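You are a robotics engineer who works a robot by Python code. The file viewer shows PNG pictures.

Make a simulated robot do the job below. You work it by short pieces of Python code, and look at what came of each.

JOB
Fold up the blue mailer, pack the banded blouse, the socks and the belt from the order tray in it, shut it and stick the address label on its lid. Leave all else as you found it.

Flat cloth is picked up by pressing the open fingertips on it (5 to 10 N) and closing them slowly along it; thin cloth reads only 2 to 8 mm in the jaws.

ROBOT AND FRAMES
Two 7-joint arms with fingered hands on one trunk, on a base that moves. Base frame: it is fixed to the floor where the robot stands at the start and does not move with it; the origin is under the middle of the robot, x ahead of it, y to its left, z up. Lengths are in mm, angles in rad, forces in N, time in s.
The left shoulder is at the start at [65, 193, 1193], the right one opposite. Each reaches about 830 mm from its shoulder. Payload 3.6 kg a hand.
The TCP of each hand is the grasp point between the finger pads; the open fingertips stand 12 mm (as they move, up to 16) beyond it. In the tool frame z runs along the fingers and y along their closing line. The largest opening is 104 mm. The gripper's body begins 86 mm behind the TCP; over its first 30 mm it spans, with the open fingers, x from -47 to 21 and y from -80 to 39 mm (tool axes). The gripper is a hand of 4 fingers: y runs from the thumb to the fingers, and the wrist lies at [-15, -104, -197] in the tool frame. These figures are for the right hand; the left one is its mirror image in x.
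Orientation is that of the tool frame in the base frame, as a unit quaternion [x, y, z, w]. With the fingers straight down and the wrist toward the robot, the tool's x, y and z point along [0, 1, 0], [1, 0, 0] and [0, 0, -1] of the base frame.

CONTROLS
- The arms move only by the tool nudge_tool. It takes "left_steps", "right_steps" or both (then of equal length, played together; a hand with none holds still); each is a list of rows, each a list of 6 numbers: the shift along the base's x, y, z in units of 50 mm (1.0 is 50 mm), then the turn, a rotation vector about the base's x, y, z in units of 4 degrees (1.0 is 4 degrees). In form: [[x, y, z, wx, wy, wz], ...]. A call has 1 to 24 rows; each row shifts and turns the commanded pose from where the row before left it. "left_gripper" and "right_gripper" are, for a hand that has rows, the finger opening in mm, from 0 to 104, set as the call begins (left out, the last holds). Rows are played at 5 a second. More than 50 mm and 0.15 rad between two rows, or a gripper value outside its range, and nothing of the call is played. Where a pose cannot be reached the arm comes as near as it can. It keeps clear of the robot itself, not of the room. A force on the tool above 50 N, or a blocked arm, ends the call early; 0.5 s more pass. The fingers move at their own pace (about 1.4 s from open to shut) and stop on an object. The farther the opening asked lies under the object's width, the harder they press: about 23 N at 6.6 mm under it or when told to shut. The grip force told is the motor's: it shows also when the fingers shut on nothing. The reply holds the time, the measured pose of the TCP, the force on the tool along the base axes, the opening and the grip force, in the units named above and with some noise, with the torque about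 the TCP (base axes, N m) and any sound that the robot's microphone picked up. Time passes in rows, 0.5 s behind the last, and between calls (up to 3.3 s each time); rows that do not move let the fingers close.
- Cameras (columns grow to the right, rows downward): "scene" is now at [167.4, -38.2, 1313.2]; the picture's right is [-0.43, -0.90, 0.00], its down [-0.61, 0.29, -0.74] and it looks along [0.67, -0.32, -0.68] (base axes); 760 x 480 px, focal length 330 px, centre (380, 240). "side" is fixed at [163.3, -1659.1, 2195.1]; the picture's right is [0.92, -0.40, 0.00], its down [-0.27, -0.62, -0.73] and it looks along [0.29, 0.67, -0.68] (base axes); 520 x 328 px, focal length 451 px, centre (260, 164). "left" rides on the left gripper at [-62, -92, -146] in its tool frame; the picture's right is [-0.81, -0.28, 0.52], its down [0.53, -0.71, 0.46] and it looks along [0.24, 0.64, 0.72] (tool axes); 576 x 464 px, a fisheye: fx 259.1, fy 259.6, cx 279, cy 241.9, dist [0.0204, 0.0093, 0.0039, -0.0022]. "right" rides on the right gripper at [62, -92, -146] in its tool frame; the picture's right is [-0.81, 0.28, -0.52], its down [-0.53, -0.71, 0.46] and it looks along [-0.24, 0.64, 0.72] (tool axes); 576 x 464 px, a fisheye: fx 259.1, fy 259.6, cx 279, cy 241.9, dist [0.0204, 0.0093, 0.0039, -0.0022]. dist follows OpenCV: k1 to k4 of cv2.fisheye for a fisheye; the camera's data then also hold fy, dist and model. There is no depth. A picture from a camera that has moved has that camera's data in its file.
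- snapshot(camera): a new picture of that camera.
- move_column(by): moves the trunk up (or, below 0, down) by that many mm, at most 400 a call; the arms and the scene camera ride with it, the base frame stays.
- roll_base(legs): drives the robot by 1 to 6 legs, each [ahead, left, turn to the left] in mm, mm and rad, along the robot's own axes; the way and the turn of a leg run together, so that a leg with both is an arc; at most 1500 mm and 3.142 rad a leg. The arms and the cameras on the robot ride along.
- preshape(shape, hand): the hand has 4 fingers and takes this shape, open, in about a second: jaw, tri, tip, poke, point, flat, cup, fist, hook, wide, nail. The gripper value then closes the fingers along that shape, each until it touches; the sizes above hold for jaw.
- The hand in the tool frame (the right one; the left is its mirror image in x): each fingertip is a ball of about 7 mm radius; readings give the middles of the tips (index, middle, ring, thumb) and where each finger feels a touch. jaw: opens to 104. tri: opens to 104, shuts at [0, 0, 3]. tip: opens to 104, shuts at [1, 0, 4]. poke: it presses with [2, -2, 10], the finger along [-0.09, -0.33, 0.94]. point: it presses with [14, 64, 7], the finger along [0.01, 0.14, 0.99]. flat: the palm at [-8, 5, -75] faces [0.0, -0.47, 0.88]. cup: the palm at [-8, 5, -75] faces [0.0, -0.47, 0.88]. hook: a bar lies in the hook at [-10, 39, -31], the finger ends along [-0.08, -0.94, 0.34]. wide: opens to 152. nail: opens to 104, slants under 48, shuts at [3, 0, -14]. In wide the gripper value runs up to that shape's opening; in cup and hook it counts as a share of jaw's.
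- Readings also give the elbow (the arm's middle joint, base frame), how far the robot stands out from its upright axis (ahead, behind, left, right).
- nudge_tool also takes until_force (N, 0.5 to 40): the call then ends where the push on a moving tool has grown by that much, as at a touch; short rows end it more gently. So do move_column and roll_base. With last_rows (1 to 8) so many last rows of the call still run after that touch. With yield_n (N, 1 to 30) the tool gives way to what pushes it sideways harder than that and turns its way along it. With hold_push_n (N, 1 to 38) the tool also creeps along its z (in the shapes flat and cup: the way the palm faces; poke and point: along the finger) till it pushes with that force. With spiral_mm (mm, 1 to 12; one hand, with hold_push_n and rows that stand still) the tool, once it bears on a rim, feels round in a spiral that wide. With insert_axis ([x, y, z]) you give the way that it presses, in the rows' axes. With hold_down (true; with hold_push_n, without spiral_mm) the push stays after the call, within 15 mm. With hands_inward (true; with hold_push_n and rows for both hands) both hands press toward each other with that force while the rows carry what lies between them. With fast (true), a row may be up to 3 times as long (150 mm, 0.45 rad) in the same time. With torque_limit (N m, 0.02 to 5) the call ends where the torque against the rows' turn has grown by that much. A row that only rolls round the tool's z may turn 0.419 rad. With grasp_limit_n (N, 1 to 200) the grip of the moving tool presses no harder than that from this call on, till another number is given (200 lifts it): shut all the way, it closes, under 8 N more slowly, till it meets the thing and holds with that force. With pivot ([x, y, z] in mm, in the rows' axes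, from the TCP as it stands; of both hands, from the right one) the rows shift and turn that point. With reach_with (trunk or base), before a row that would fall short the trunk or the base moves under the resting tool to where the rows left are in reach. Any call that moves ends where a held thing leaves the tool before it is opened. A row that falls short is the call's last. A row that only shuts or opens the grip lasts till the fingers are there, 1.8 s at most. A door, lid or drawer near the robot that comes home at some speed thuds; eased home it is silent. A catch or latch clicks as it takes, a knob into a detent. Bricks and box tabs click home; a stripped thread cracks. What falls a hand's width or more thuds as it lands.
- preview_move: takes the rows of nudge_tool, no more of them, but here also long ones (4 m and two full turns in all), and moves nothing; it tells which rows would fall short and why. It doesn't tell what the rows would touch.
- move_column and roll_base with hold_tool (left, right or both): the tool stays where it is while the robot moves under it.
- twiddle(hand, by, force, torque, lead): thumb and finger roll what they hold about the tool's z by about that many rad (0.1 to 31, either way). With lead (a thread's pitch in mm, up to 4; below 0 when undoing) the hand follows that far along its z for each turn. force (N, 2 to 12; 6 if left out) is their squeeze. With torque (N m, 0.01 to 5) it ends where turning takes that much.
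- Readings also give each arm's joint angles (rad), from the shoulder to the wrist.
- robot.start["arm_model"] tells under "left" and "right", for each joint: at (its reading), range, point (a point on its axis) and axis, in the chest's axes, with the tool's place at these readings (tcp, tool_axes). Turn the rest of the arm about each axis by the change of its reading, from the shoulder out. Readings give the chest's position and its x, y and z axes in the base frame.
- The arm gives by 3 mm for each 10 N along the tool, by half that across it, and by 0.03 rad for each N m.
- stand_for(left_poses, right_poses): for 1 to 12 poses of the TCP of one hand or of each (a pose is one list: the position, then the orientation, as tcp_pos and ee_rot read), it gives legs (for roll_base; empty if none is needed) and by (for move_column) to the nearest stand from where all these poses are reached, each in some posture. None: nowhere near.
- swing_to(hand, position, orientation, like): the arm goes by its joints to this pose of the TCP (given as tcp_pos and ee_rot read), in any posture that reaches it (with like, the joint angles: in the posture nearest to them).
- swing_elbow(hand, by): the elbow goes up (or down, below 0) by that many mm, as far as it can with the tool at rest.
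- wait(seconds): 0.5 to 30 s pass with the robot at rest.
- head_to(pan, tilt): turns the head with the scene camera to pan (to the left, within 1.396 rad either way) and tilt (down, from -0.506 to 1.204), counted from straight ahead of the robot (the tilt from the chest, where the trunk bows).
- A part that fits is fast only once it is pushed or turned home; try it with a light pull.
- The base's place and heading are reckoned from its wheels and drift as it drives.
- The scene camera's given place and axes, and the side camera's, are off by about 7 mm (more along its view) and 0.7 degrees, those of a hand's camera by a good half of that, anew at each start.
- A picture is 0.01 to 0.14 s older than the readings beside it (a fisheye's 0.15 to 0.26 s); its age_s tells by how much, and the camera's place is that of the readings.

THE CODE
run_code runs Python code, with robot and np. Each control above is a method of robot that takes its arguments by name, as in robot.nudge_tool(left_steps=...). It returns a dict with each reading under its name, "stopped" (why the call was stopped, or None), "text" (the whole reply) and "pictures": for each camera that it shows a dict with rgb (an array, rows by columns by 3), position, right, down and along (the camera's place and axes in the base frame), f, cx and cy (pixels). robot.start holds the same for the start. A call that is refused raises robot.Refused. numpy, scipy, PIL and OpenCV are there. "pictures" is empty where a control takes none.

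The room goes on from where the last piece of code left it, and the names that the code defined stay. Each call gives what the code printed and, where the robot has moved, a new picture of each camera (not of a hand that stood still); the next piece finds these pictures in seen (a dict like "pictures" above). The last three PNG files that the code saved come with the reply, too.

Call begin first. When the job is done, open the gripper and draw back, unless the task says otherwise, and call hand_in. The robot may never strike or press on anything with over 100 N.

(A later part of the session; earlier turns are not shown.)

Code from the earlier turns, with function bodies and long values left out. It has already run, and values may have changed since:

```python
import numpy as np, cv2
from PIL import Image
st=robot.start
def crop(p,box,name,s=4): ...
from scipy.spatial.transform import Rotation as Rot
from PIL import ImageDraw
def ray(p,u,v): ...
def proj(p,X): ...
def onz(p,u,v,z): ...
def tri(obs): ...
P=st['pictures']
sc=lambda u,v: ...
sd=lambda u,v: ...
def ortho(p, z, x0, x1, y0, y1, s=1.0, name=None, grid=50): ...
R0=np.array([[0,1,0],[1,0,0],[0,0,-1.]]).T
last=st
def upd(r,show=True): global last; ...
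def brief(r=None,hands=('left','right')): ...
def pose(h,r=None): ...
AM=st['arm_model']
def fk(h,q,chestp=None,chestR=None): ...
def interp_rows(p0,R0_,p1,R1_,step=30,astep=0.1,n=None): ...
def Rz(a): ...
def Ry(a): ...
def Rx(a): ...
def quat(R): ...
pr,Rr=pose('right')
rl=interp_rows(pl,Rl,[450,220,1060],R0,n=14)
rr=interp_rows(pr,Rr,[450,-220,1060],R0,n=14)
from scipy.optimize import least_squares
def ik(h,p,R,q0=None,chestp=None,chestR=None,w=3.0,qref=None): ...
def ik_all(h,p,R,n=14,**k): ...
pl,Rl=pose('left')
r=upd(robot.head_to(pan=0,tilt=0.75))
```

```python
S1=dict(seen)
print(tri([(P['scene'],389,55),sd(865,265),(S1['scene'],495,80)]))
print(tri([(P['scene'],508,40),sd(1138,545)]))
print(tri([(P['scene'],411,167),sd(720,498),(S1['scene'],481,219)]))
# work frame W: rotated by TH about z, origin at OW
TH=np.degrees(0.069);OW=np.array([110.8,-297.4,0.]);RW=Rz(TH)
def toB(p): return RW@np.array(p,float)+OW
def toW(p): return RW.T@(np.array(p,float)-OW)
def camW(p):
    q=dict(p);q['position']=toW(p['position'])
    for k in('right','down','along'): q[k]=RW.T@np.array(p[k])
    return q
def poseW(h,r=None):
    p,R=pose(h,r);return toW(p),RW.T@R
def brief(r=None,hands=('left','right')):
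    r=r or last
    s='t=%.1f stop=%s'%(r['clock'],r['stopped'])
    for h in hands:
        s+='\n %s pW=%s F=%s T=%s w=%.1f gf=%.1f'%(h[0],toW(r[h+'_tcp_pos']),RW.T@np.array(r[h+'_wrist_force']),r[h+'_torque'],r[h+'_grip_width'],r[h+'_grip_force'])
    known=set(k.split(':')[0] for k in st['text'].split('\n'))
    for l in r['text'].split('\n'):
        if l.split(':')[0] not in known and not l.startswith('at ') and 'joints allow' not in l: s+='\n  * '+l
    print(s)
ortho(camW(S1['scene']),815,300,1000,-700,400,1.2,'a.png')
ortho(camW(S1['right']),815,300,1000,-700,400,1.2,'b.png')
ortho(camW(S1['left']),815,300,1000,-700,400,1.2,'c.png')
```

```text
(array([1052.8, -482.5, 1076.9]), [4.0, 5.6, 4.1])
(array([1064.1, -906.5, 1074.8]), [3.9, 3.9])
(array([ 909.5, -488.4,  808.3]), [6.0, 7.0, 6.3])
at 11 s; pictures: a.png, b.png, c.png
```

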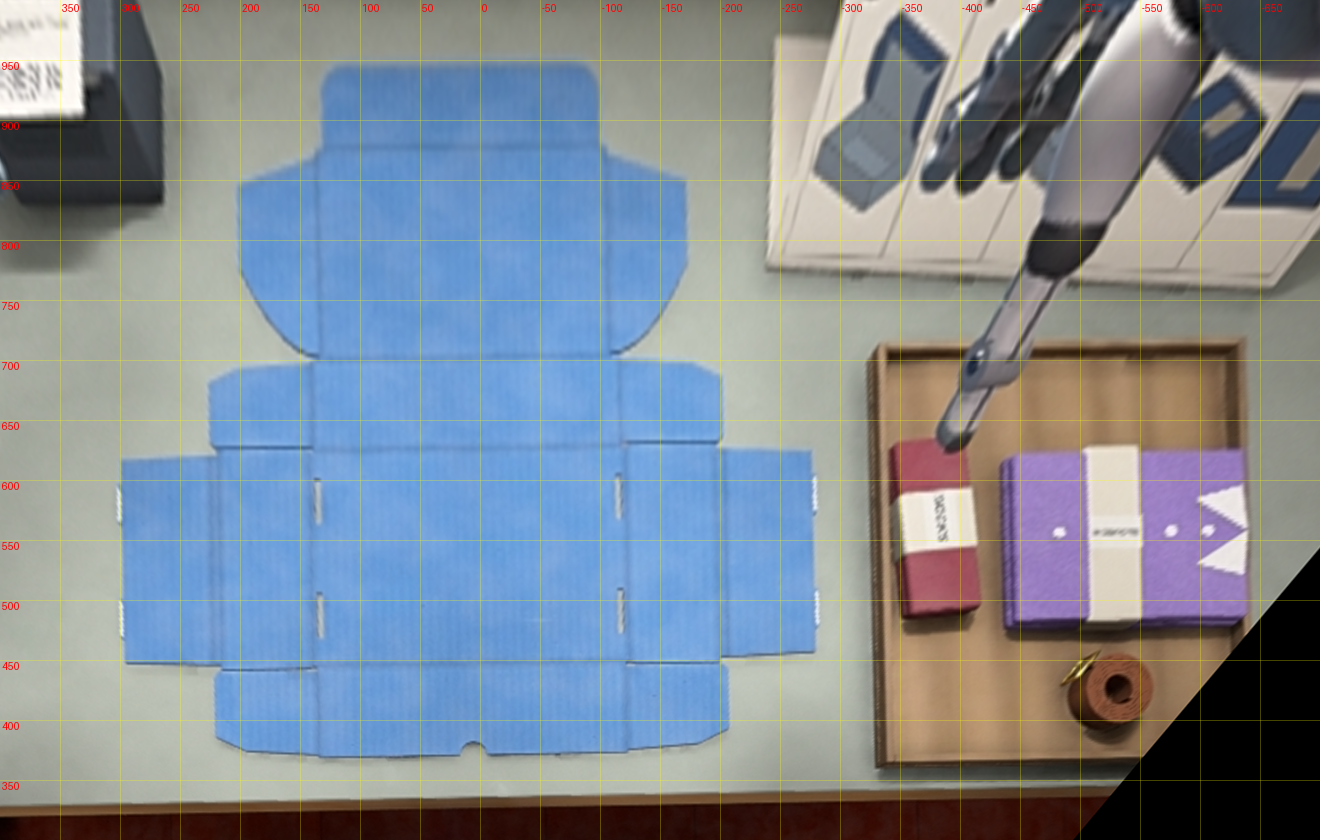

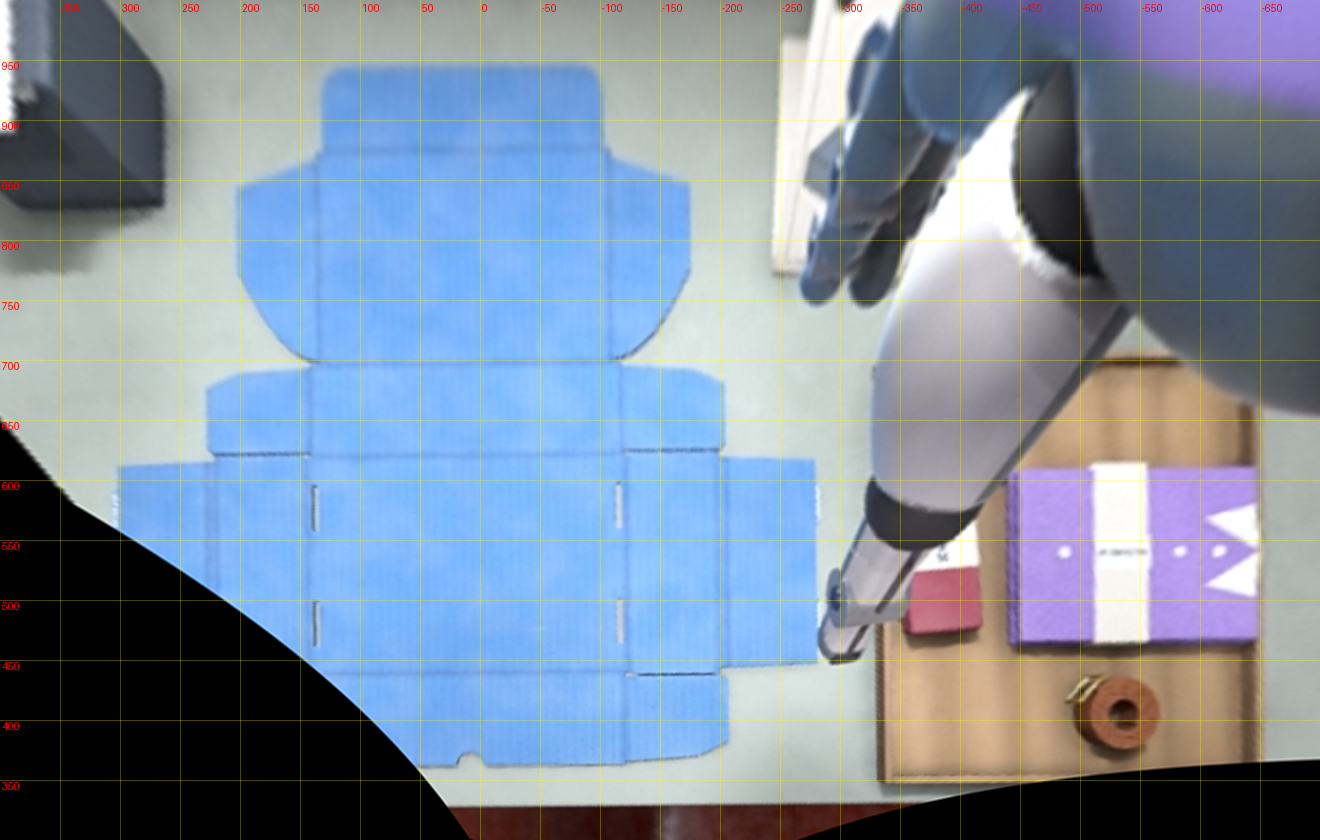

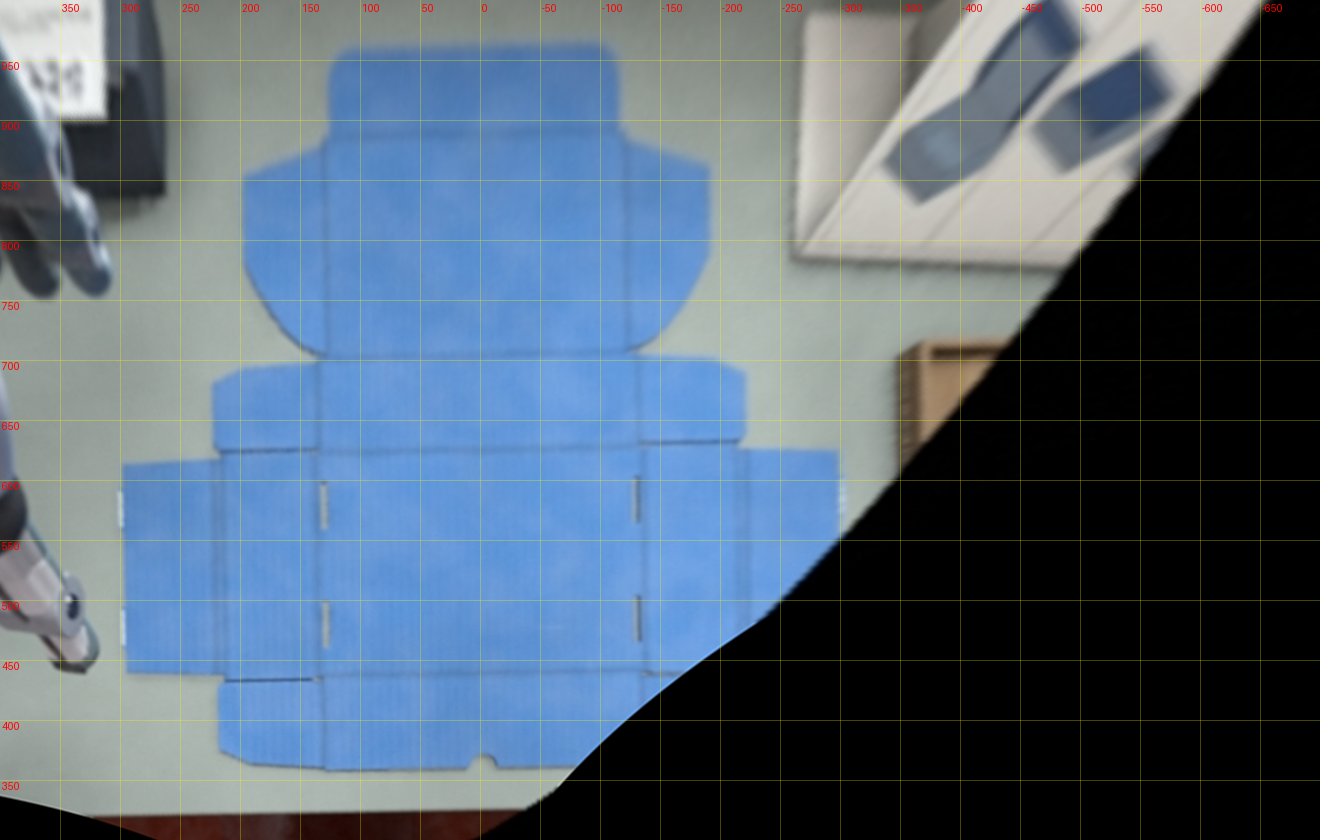

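```python
def rows_for(h,wps,step,astep,ns=None,start=None):
    p,R=poseW(h) if start is None else start;rows=[];cnt=[]
    for i,(p1,R1) in enumerate(wps):
        p1=p if p1 is None else np.array(p1,float);R1=R if R1 is None else R1
        rr=interp_rows(toB(p),RW@R,toB(p1),RW@R1,step,astep,None if ns is None else ns[i])
        rows+=rr;cnt.append(len(rr));p,R=p1,R1
    return rows,cnt
def build(left,right,step,astep):
    d={}
    if isinstance(left,tuple): left=[left]
    if isinstance(right,tuple): right=[right]
    if left and right:
        assert len(left)==len(right)
        ns=np.maximum(rows_for('left',left,step,astep)[1],rows_for('right',right,step,astep)[1])
    else: ns=None
    if left: d['left_steps']=rows_for('left',left,step,astep,ns)[0]
    if right: d['right_steps']=rows_for('right',right,step,astep,ns)[0]
    return d
def mv(left=None,right=None,step=30,astep=0.1,lg=None,rg=None,show=True,settle=0,**kw):
    d=build(left,right,step,astep)
    for k in d: d[k]+=[[0]*6]*settle
    n=len(list(d.values())[0]);r=None
    for i in range(0,n,24):
        a={k:[[float(x) for x in row] for row in v[i:i+24]] for k,v in d.items()}
        if lg is not None: a['left_gripper']=lg
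        if rg is not None: a['right_gripper']=rg
        r=upd(robot.nudge_tool(**a,**kw),False)
        if r['stopped'] or 'out of reach' in r['text']: break
    if show: brief(r,[h for h,x in(('left',left),('right',right)) if x])
    return r
def pv(left=None,right=None,step=30,astep=0.1):
    d=build(left,right,step,astep)
    if len(list(d.values())[0])>24: d=build(left,right,step*4,astep*4)
    t=robot.preview_move(**{k:[[float(x) for x in row] for row in v] for k,v in d.items()})['text']
    print('\n'.join(l for l in t.split('\n') if 'fingertips at' not in l))
CAMT={'right':dict(pos=np.array([62,-92,-146.])),'left':dict(pos=np.array([-62,-92,-146.]))}
for h in CAMT:
    p,R=pose(h,st);c=P[h]
    CAMT[h]['pos']=R.T@(c['position']-p);CAMT[h]['R']=R.T@np.c_[c['right'],c['down'],c['along']]
def look_pose(h,campos,target,uv,Rnear):
    c=dict(P[h]);c.update(position=np.zeros(3),right=CAMT[h]['R'][:,0],down=CAMT[h]['R'][:,1],along=CAMT[h]['R'][:,2])
    d=Rnear@ray(c,*uv)[1];t=np.array(target,float)-campos;t/=np.linalg.norm(t)
    ax=np.cross(d,t);R=Rot.from_rotvec(ax/np.linalg.norm(ax)*np.arccos(d@t)).as_matrix()@Rnear
    return np.array(campos)-R@CAMT[h]['pos'],R
p,R=look_pose('right',np.array([590,-440,1110.]),[845,-455,945],(200,130),Rz(-40)@R0)
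print(p,np.round(R,2).tolist())
pv(right=(p,R))
```

```text
[ 655.3 -513.9  955.8] [[0.45, 0.89, 0.08], [0.88, -0.45, 0.15], [0.17, -0.0, -0.99]]
every row is in reach
at 11 s; pictures: scene, side
```

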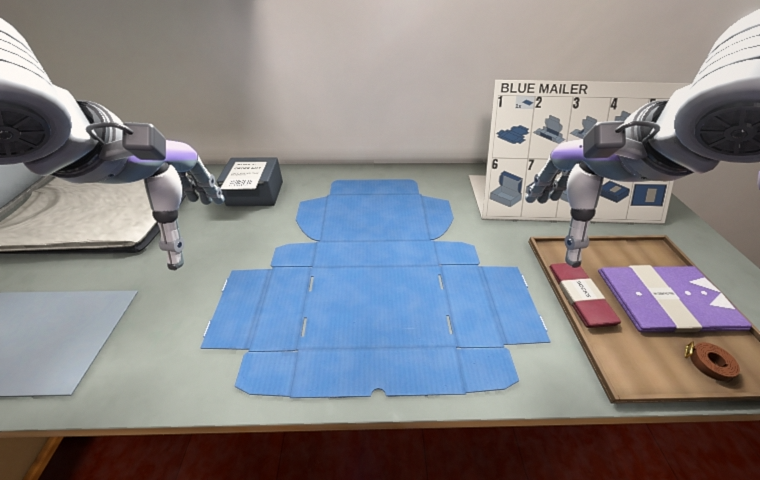

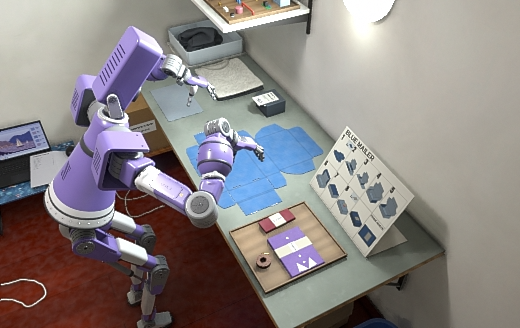

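```python
mv(right=(p,R),settle=2)
def snap(c):
    r=robot.snapshot(camera=c);return camW(r['pictures'][c])
c=snap('right');C1=c
def rect(p,O,U,V,s,name=None):
    O,U,V=map(np.array,(O,U,V));nu=int(np.linalg.norm(U)*s);nv=int(np.linalg.norm(V)*s)
    a,b=np.meshgrid(np.linspace(0,1,nu),np.linspace(0,1,nv))
    uv=proj(p,O+a.reshape(-1,1)*U+b.reshape(-1,1)*V).astype(np.float32)
    im=Image.fromarray(cv2.remap(p['rgb'],uv[:,0].reshape(a.shape),uv[:,1].reshape(a.shape),cv2.INTER_CUBIC))
    if name: im.save(name)
    return im
cO=toW([1053,-482,1077]);cU=toW([1064,-906,1075])-cO;cV=toW([909,-488,812])-cO
rect(c,cO-0.05*cU-0.05*cV,cU*1.1,cV*1.1,3,'a.png')
```

```text
t=14.2 stop=None
 r pW=[ 653.7 -517.3  955.6] F=[ 0.5 -0.   0.4] T=[0.01, -0.01, 0.01] w=103.6 gf=0.1
  * left_mean force: [0.21, 0.18, -0.12]
  * right_mean force: [0.65, -0.73, -0.35]
at 14 s; pictures: scene, right, side, a.png
```

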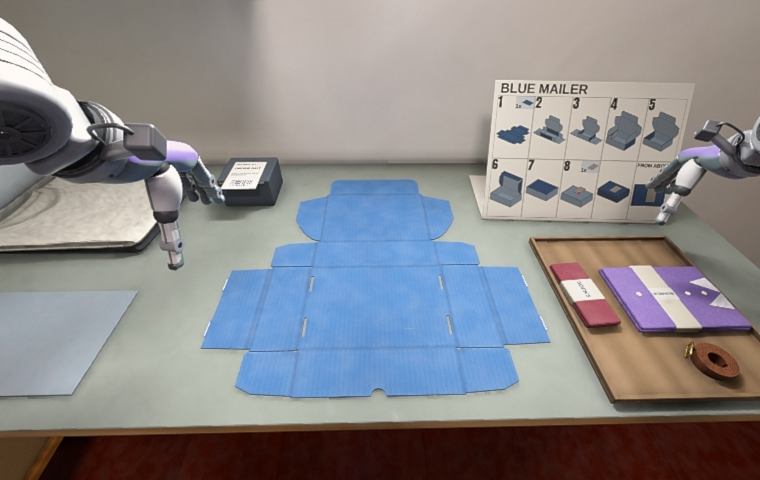

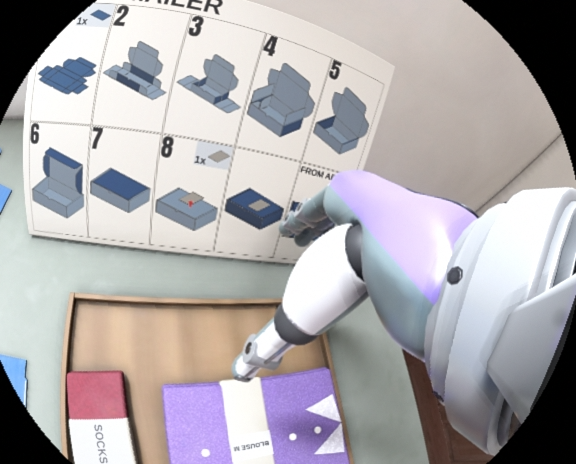

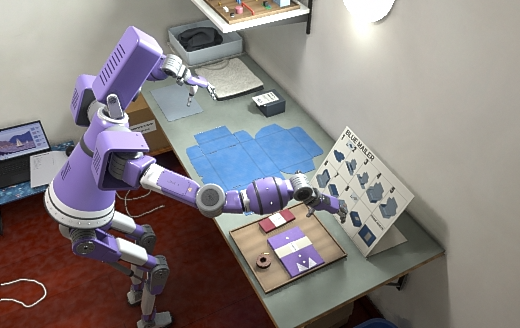

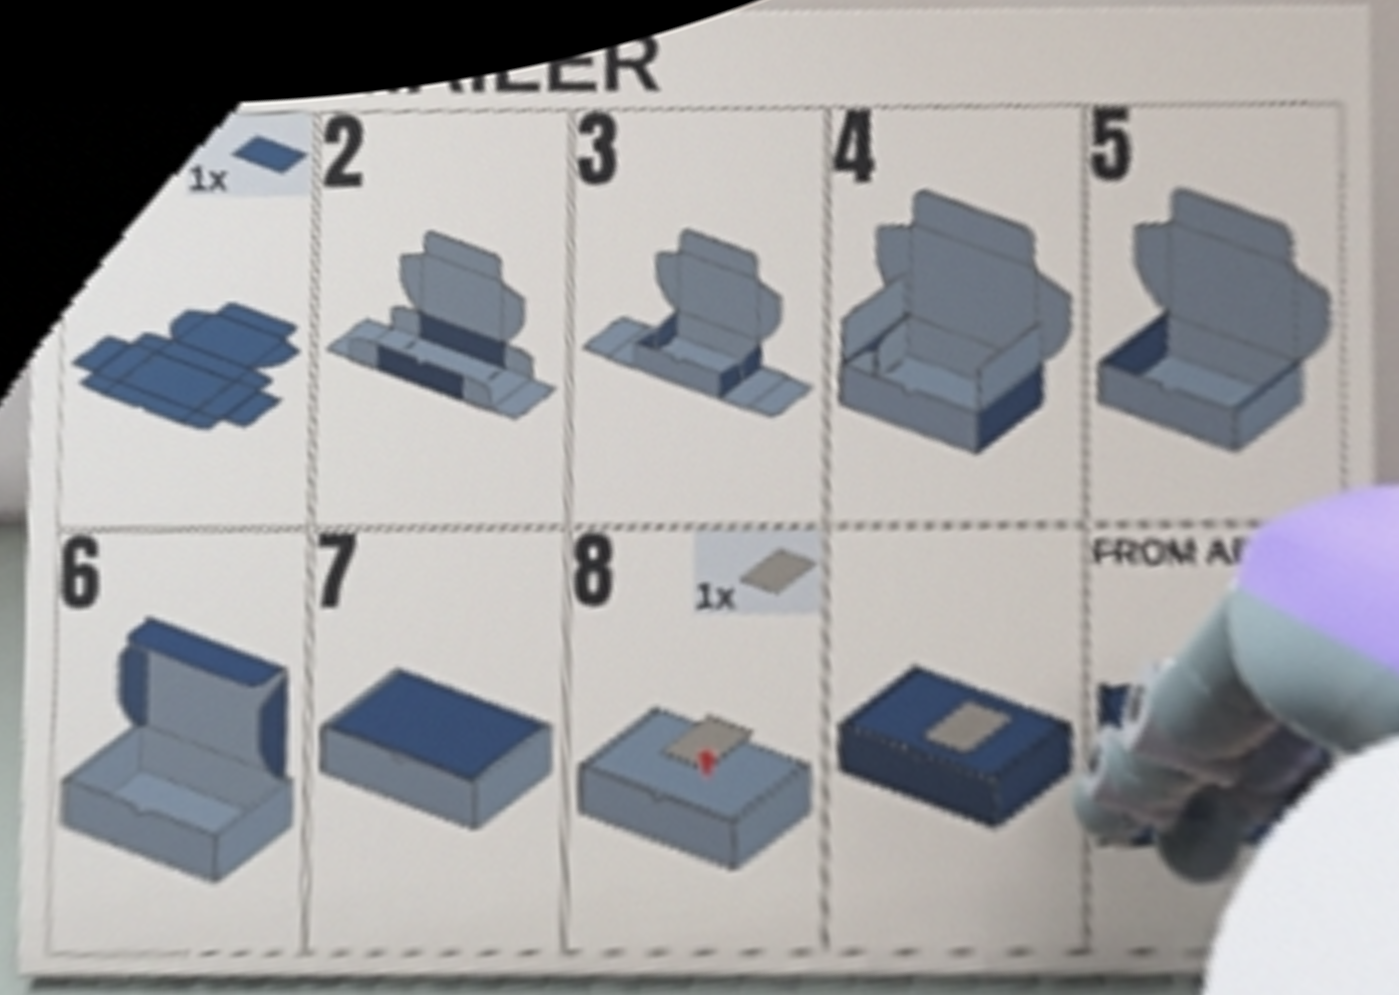

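```python
p,R=look_pose('right',np.array([590,-520,1060.]),[810,-600,890],(190,170),Rz(-45)@R0)
print(p,np.round(R,2).tolist())
mv(right=(p,R),settle=2)
c=snap('right');C2=c
rect(c,cO+0.4*cU+0.4*cV,cU*0.65,cV*0.65,4,'a.png')
```

```text
[ 646.7 -623.4  920. ] [[0.63, 0.76, 0.17], [0.77, -0.64, 0.02], [0.12, 0.12, -0.98]]
t=15.8 stop=None
 r pW=[ 644.8 -620.1  918.5] F=[-0.2  0.4  0. ] T=[-0.02, -0.05, 0.0] w=103.6 gf=0.1
  * left_mean force: [0.04, -0.04, 0.48]
  * right_mean force: [-0.15, -0.64, -0.1]
at 16 s; pictures: scene, right, side, a.png
```

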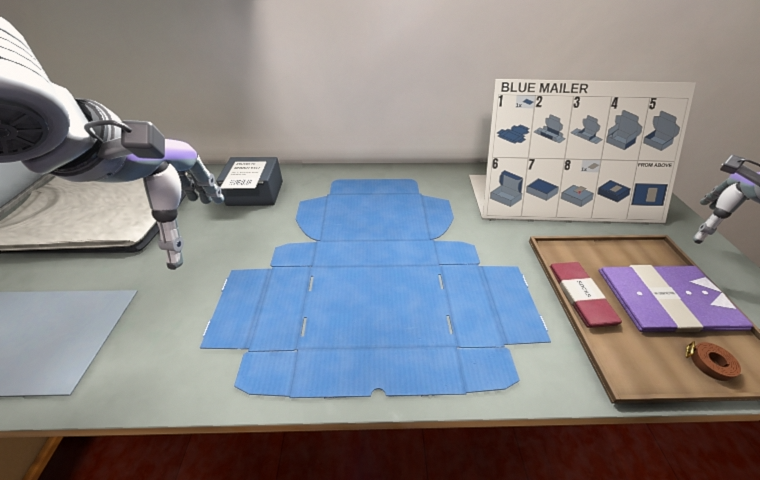

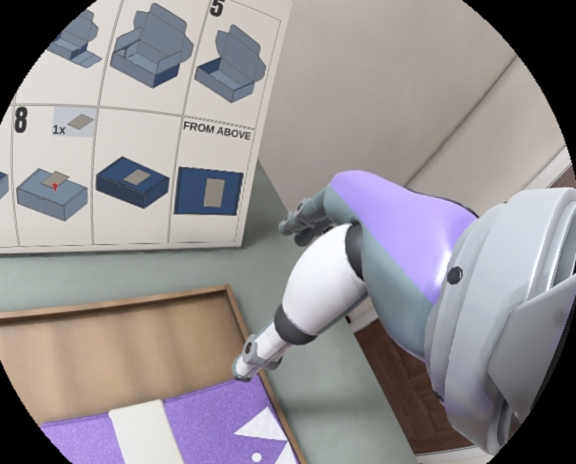

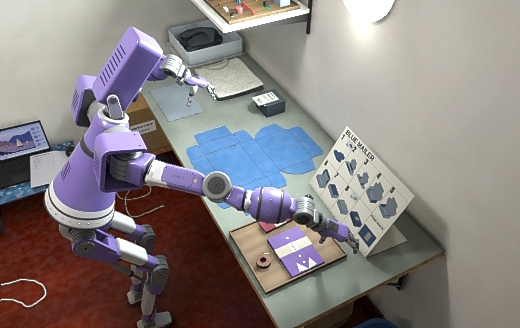

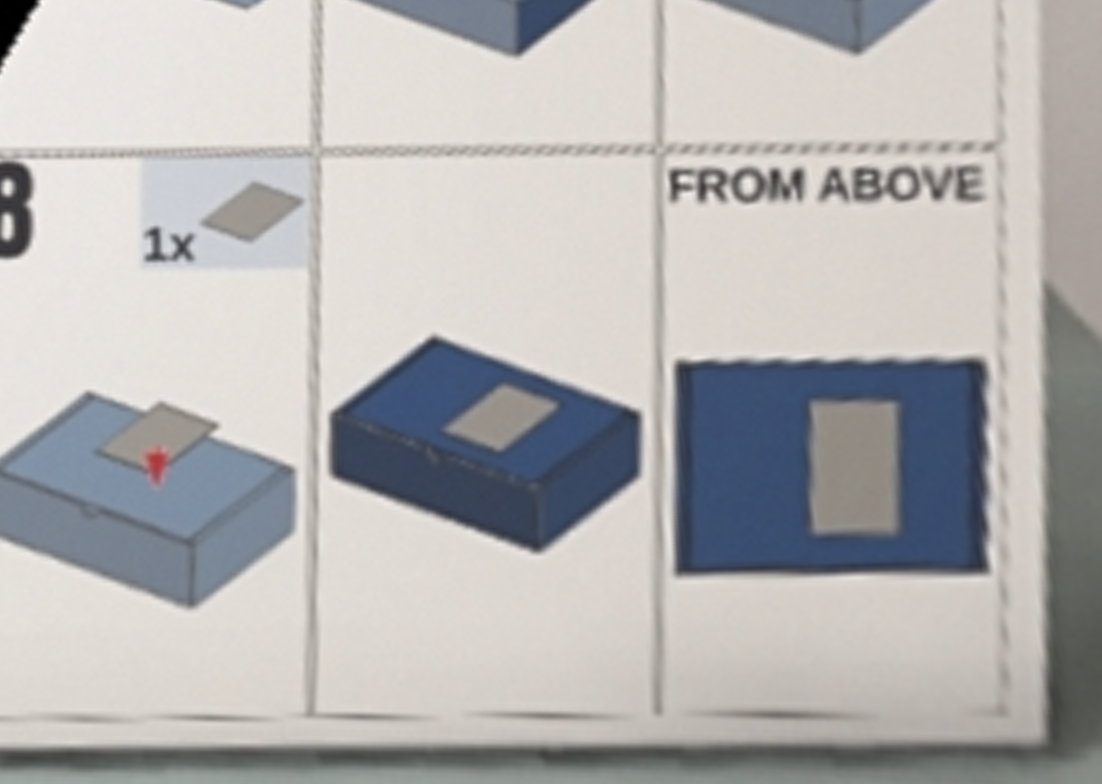

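```python
mv(right=[([600,-560,1000],None),([480,-60,1000],R0)],settle=2)
r=upd(robot.preshape(shape='nail',hand='right'))
print(r['right_fingertips'])
mv(left=([440,130,930],R0),right=([480,-20,1000],R0),rg=40,settle=3)
print(last['right_fingertips'])
def zoom(c,X,half=80,s=5,name='a.png'):
    u,v=proj(c,X)[0];crop(c,(int(u-half),int(v-half),int(u+half),int(v+half)),name,s)
c=snap('scene');zoom(c,poseW('right')[0]+[0,0,40],110,5,'a.png')
c=snap('right');zoom(c,poseW('right')[0],90,5,'b.png')
```

```text
t=20.9 stop=None
 r pW=[ 484.1  -61.1 1001.4] F=[-0.1 -0.6  0.4] T=[0.01, 0.04, 0.0] w=103.6 gf=0.1
  * left_mean force: [-0.13, -0.26, 0.18]
  * right_mean force: [0.16, 0.44, 0.02]
t=21.8 stop=None
 l pW=[ 479.1  225.7 1048.6] F=[-0.3 -0.4 -0.1] T=[0.0, 0.0, 0.02] w=103.7 gf=0.0
 r pW=[ 484.1  -61.  1001.4] F=[ 0.9  0.  -0.3] T=[0.02, -0.03, 0.0] w=97.6 gf=0.0
[[-0.2, 57.8, 1.4], [-9.5, -3.8, -43.0], [-25.4, -8.2, -51.1], [-0.5, -58.6, 2.1]]
t=23.9 stop=None
 l pW=[440.4 130.9 929.6] F=[ 0.4  0.1 -0.3] T=[0.02, 0.01, -0.01] w=103.7 gf=0.1
 r pW=[477.6 -19.5 999.8] F=[ 0.1 -0.  -0.5] T=[-0.01, -0.02, -0.04] w=40.8 gf=0.0
  * left_mean force: [0.07, -0.41, 0.12]
  * right_mean force: [0.0, 0.0, 0.13]
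[[0.9, 26.6, -14.0], [-9.4, -4.3, -47.3], [-25.0, -6.9, -54.8], [2.0, -28.2, -14.4]]
at 24 s; pictures: scene, right, left, side, a.png, b.png
```

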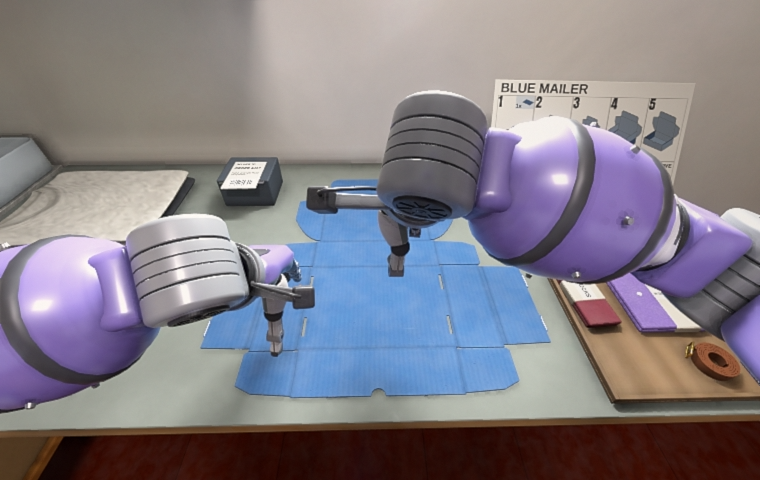

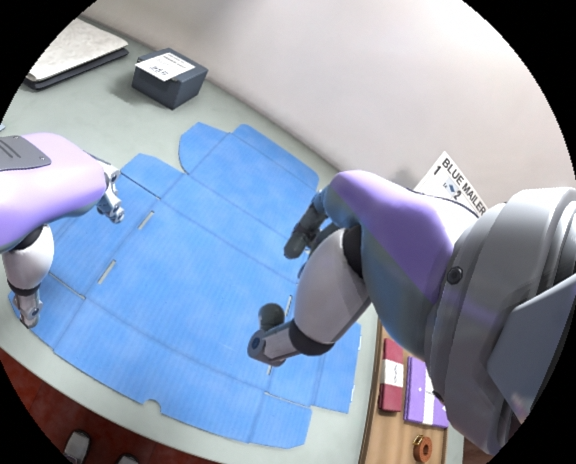

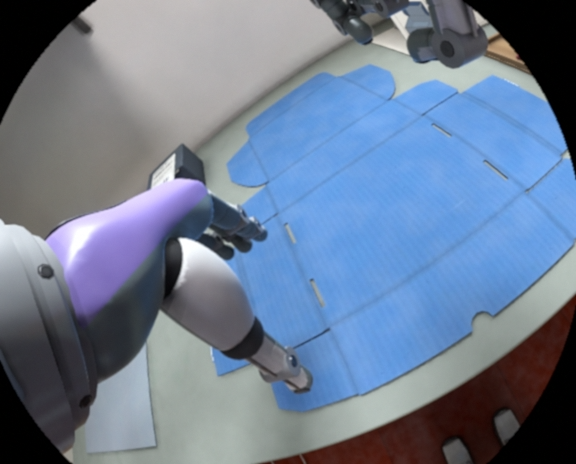

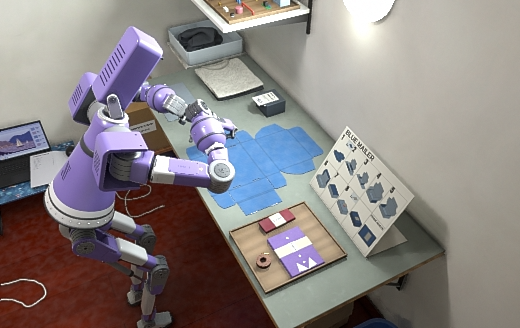

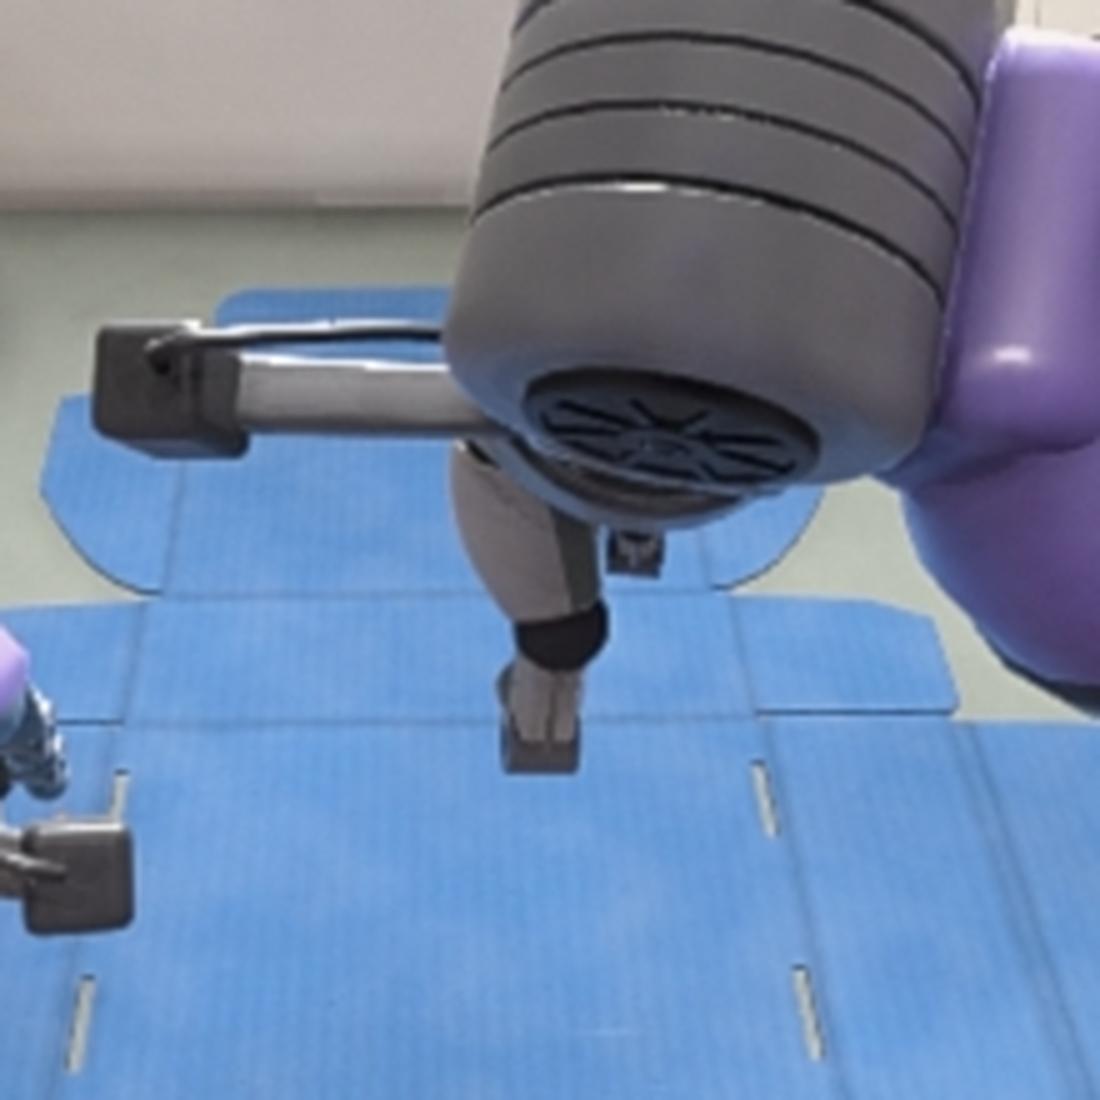

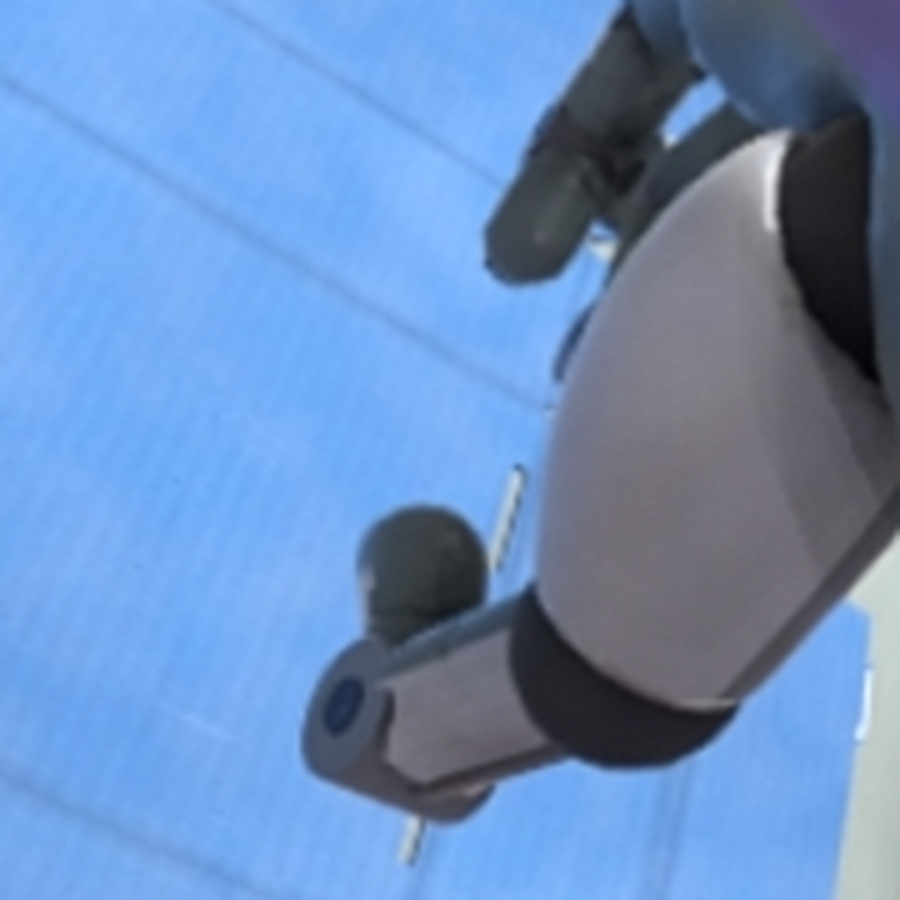

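```python
p,R=look_pose('left',np.array([480,190,1020.]),[480,-20,960],(400,130),Rz(-70)@R0)
print(p,np.round(R,2).tolist())
pv(left=(p,R),right=([480,-20,930],R0))
```

```text
[583.8  83.4 912.3] [[0.9, 0.43, 0.05], [0.42, -0.82, -0.39], [-0.13, 0.37, -0.92]]
every row is in reach
at 24 s; pictures: scene, side
```

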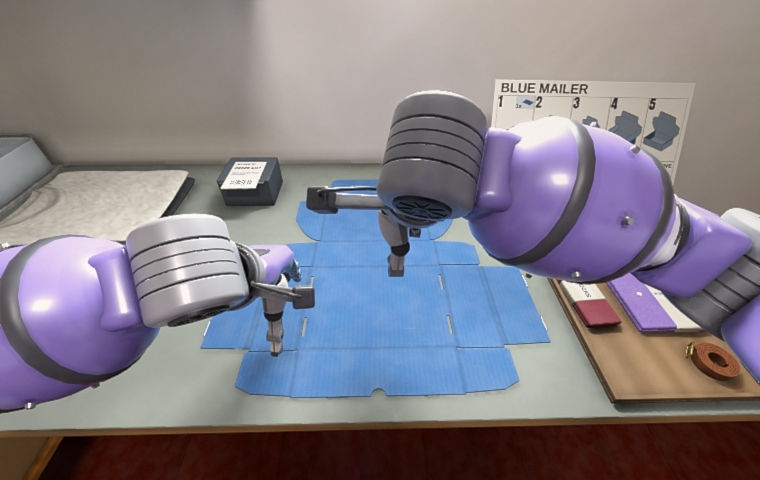

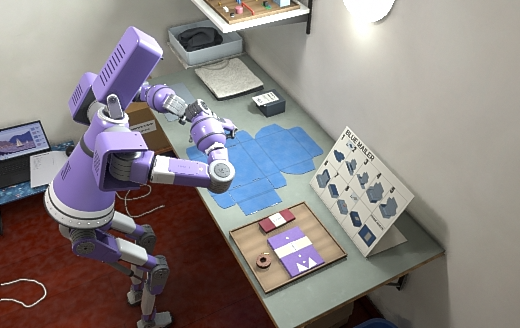

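```python
mv(left=(p+[0,0,10],R),right=([480,-20,970],R0),settle=2)
def vcam(c,target,up=(0,0,1),fov=40,n=900,name='a.png',marks=None):
    # pinhole view of a picture toward a target
    o=np.array(c['position']);a=np.array(target,float)-o;a/=np.linalg.norm(a)
    rt=np.cross(a,up);rt/=np.linalg.norm(rt);dn=np.cross(a,rt)
    f=n/2/np.tan(np.radians(fov/2));u,v=np.meshgrid(np.arange(n)-n/2,np.arange(n)-n/2)
    D=o+1000*(a+u.reshape(-1,1)/f*rt+v.reshape(-1,1)/f*dn)
    uv=proj(c,D).astype(np.float32)
    if c.get('model')!='fisheye': uv-=0.5
    im=cv2.remap(c['rgb'],uv[:,0].reshape(n,n),uv[:,1].reshape(n,n),cv2.INTER_CUBIC)
    q=dict(position=o,right=rt,down=dn,along=a,f=f,cx=n/2,cy=n/2,rgb=im)
    I=Image.fromarray(im)
    if marks is not None:
        d=ImageDraw.Draw(I)
        for x,y in proj(q,marks): d.ellipse([x-3,y-3,x+3,y+3],outline=(255,0,0))
    if name: I.save(name)
    return q
def tips(h,r=None):
    r=r or last;p,R=poseW(h,r);return p+np.array(r[h+'_fingertips'])@R.T
c=snap('left');vcam(c,poseW('right')[0]+[0,0,50],fov=60,marks=tips('right'))
print(last['right_fingertips'])
```

```text
t=26.9 stop=None
 l pW=[582.3  81.  924.3] F=[-0.7 -0.4  0.1] T=[-0.04, 0.0, 0.03] w=103.7 gf=0.1
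 r pW=[480.9 -17.5 969.7] F=[0.3 0.3 0.9] T=[0.01, 0.02, -0.02] w=40.8 gf=0.1
  * left_mean force: [-0.07, 0.31, -0.32]
  * right_mean force: [-0.43, 0.53, 0.5]
[[0.9, 26.6, -14.0], [-9.4, -4.3, -47.3], [-25.0, -6.9, -54.8], [2.0, -28.2, -14.4]]
at 27 s; pictures: scene, right, left, side, a.png
```

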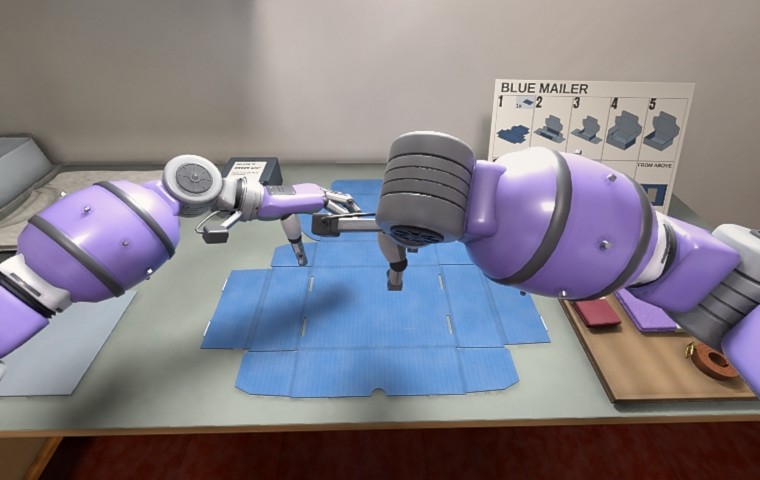

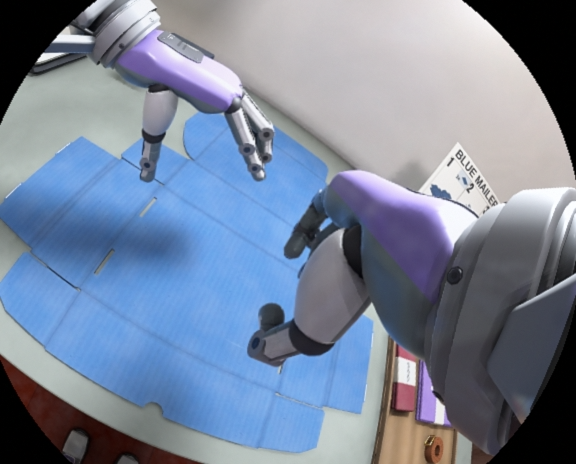

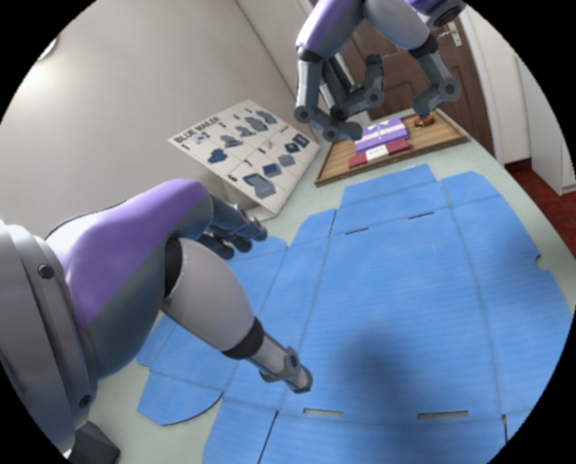

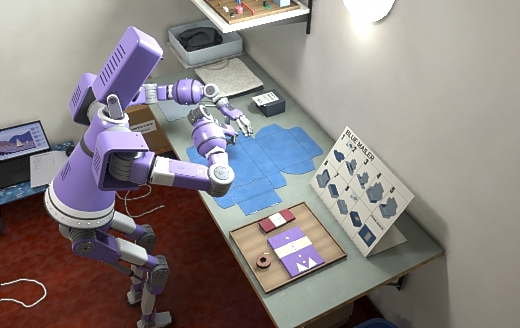

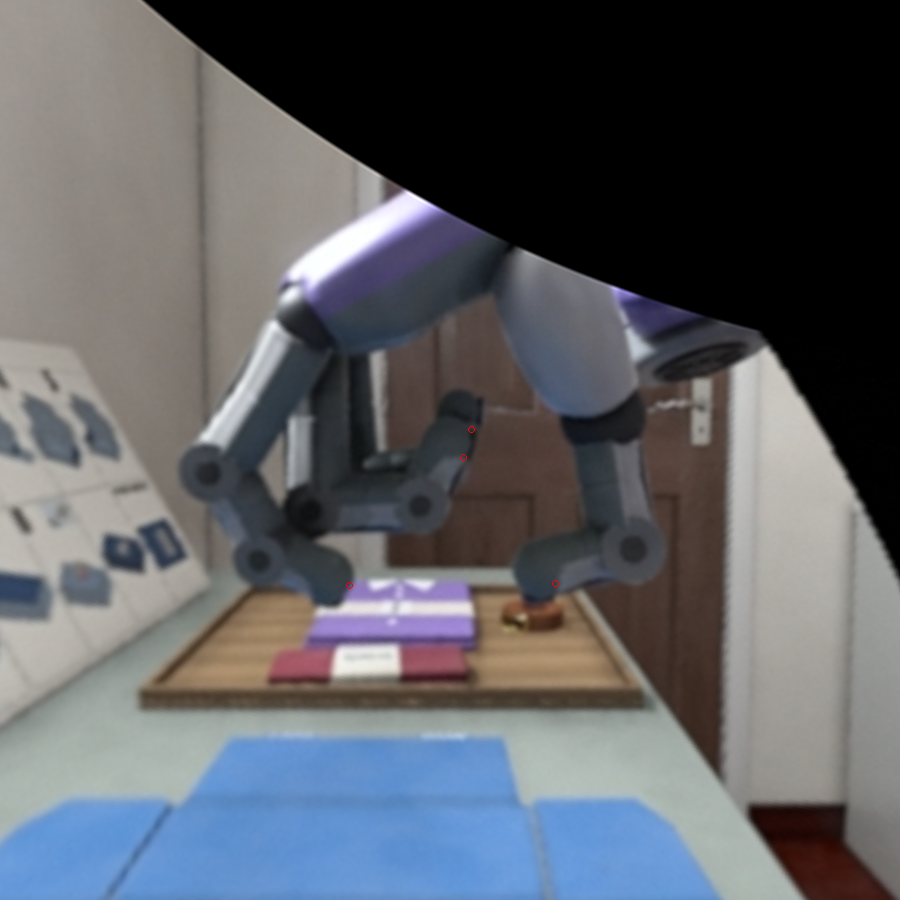

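```python
CAL=[('right',S1['right']),('left',S1['left']),('scene',S1['scene'])]
CAL=[(h,camW(c)) for h,c in CAL]
CAL+= [('left',c),('right',snap('right'))]
mv(left=([420,270,900],R0),right=([480,-150,970],R0),show=False)
r=upd(robot.preshape(shape='poke',hand='left'),False);print(r['left_fingertips'])
mv(left=([410,270,850],R0),settle=2)
r=mv(left=([410,270,810],R0),step=3,until_force=2)
print(tips('left')[0])
r=upd(robot.wait(seconds=0.5));print(tips('left')[0])
mv(left=([410,270,860],R0))
mv(left=([540,80,850],R0),show=False)
r=mv(left=([540,80,810],R0),step=3,until_force=2)
r=upd(robot.wait(seconds=0.5));print(tips('left')[0])
print(r['text'])
```

```text
[[-1.6, 6.8, 5.5], [9.4, -3.4, -40.9], [24.8, -6.7, -51.1], [-10.0, 1.0, -38.7]]
t=32.3 stop=None
 l pW=[412.  268.5 849. ] F=[0.  0.1 0.3] T=[0.01, 0.02, 0.01] w=0.2 gf=0.1
  * left_mean force: [0.32, -0.11, -0.51]
  * right_mean force: [-0.01, 0.14, 0.28]
t=34.5 stop=stopped in row 8 (left hand): the force on the tool changed by as much as was asked; the commanded pose now lies on the row's line, as far along as the tool got
 l pW=[410.7 267.7 830.6] F=[ 0.2 -0.6  0. ] T=[0.02, 0.0, 0.04] w=0.2 gf=0.0
  * left_touch: [[-4.0, 4.4, 11.1], -, -, -]
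  * stopped in row 8 (left hand): the force on the tool changed by as much as was asked; the commanded pose now lies on the row's line, as far along as the tool got
[410.5 265.1 827.2]
t=35.0 stop=None
 l pW=[408.7 268.2 830.7] F=[-0.3  0.6  0.6] T=[0.0, 0.02, 0.01] w=0.2 gf=0.0
 r pW=[ 481.2 -149.6  970.7] F=[-0.3  0.4  0. ] T=[0.0, 0.02, 0.0] w=40.8 gf=0.1
  * left_mean force: [-0.08, 0.05, 0.29]
  * left_touch: [[-4.4, 3.2, 10.8], -, -, -]
  * right_mean force: [0.28, 0.04, -0.32]
[409.1 266.4 828. ]
t=35.7 stop=None
 l pW=[410.5 270.1 860.2] F=[ 0.  -1.3 -0.4] T=[0.01, -0.02, 0.03] w=0.2 gf=0.1
t=39.7 stop=stopped in row 7 (left hand): the force on the tool changed by as much as was asked; the commanded pose now lies on the row's line, as far along as the tool got
 l pW=[540.3  79.2 833.5] F=[ 0.1 -0.3  1.7] T=[0.01, 0.02, -0.01] w=0.2 gf=0.1
  * left_touch: [[-4.6, 2.8, 10.6], -, -, -]
  * stopped in row 7 (left hand): the force on the tool changed by as much as was asked; the commanded pose now lies on the row's line, as far along as the tool got
t=40.2 stop=None
 l pW=[540.2  79.1 834. ] F=[-0.1 -0.2  1.6] T=[-0.01, 0.0, 0.0] w=0.2 gf=0.1
 r pW=[ 481.1 -149.6  970.7] F=[ 0.3  0.7 -0.5] T=[0.02, -0.03, 0.0] w=40.8 gf=0.1
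  * left_mean force: [-0.9, -0.18, 1.69]
  * left_touch: [[-4.8, 4.3, 10.5], -, -, -]
  * right_mean force: [0.24, 0.02, 0.06]
[540.4  76.8 830.5]
clock: 40.2
left_tcp_pos: [644.3, -181.2, 834.0]
left_ee_rot: [0.68, 0.733, -0.002, 0.003]
left_wrist_force: [-0.1, -0.2, 1.6]
left_mean force: [-0.9, -0.18, 1.69]
left_torque: [-0.01, 0.0, 0.0]
left_grip_width: 0.2
left_grip_force: 0.1
left_shape: poke
left_fingertips: [[-2.3, 0.1, 3.5], [9.6, -3.8, -45.7], [23.7, -6.8, -54.7], [-5.9, -3.2, -41.6]]
left_touch: [[-4.8, 4.3, 10.5], -, -, -]
left_joint angles: [1.312, 0.564, -1.194, 1.796, 0.414, -1.356, 1.141]
left_elbow: [367.8, 57.8, 1022.1]
right_tcp_pos: [601.1, -413.5, 970.7]
right_ee_rot: [0.682, 0.731, -0.001, -0.001]
right_wrist_force: [0.3, 0.7, -0.5]
right_mean force: [0.24, 0.02, 0.06]
right_torque: [0.02, -0.03, 0.0]
right_grip_width: 40.8
right_grip_force: 0.1
right_shape: nail
right_fingertips: [[0.9, 26.6, -14.0], [-9.4, -4.3, -47.3], [-25.0, -6.9, -54.8], [2.0, -28.2, -14.4]]
right_joint angles: [1.559, 0.929, -1.14, 2.236, 0.785, -1.538, 1.175]
right_elbow: [393.2, -697.7, 1116.2]
trunk travel left (down, up): [-428.0, 108.0]
robot x, y, heading: [110.8, -297.4, 0.069]
stands out: [583.0, 260.0, 408.0, 497.0]
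chest position: [155.5, -289.4, 1203.8]
chest axes: [[0.8989, 0.0618, -0.4337], [-0.0686, 0.9976, 0.0], [0.4327, 0.0298, 0.901]]
head pan, tilt: [-0.002, 0.752]
at 40 s; pictures: scene, right, left, side
```

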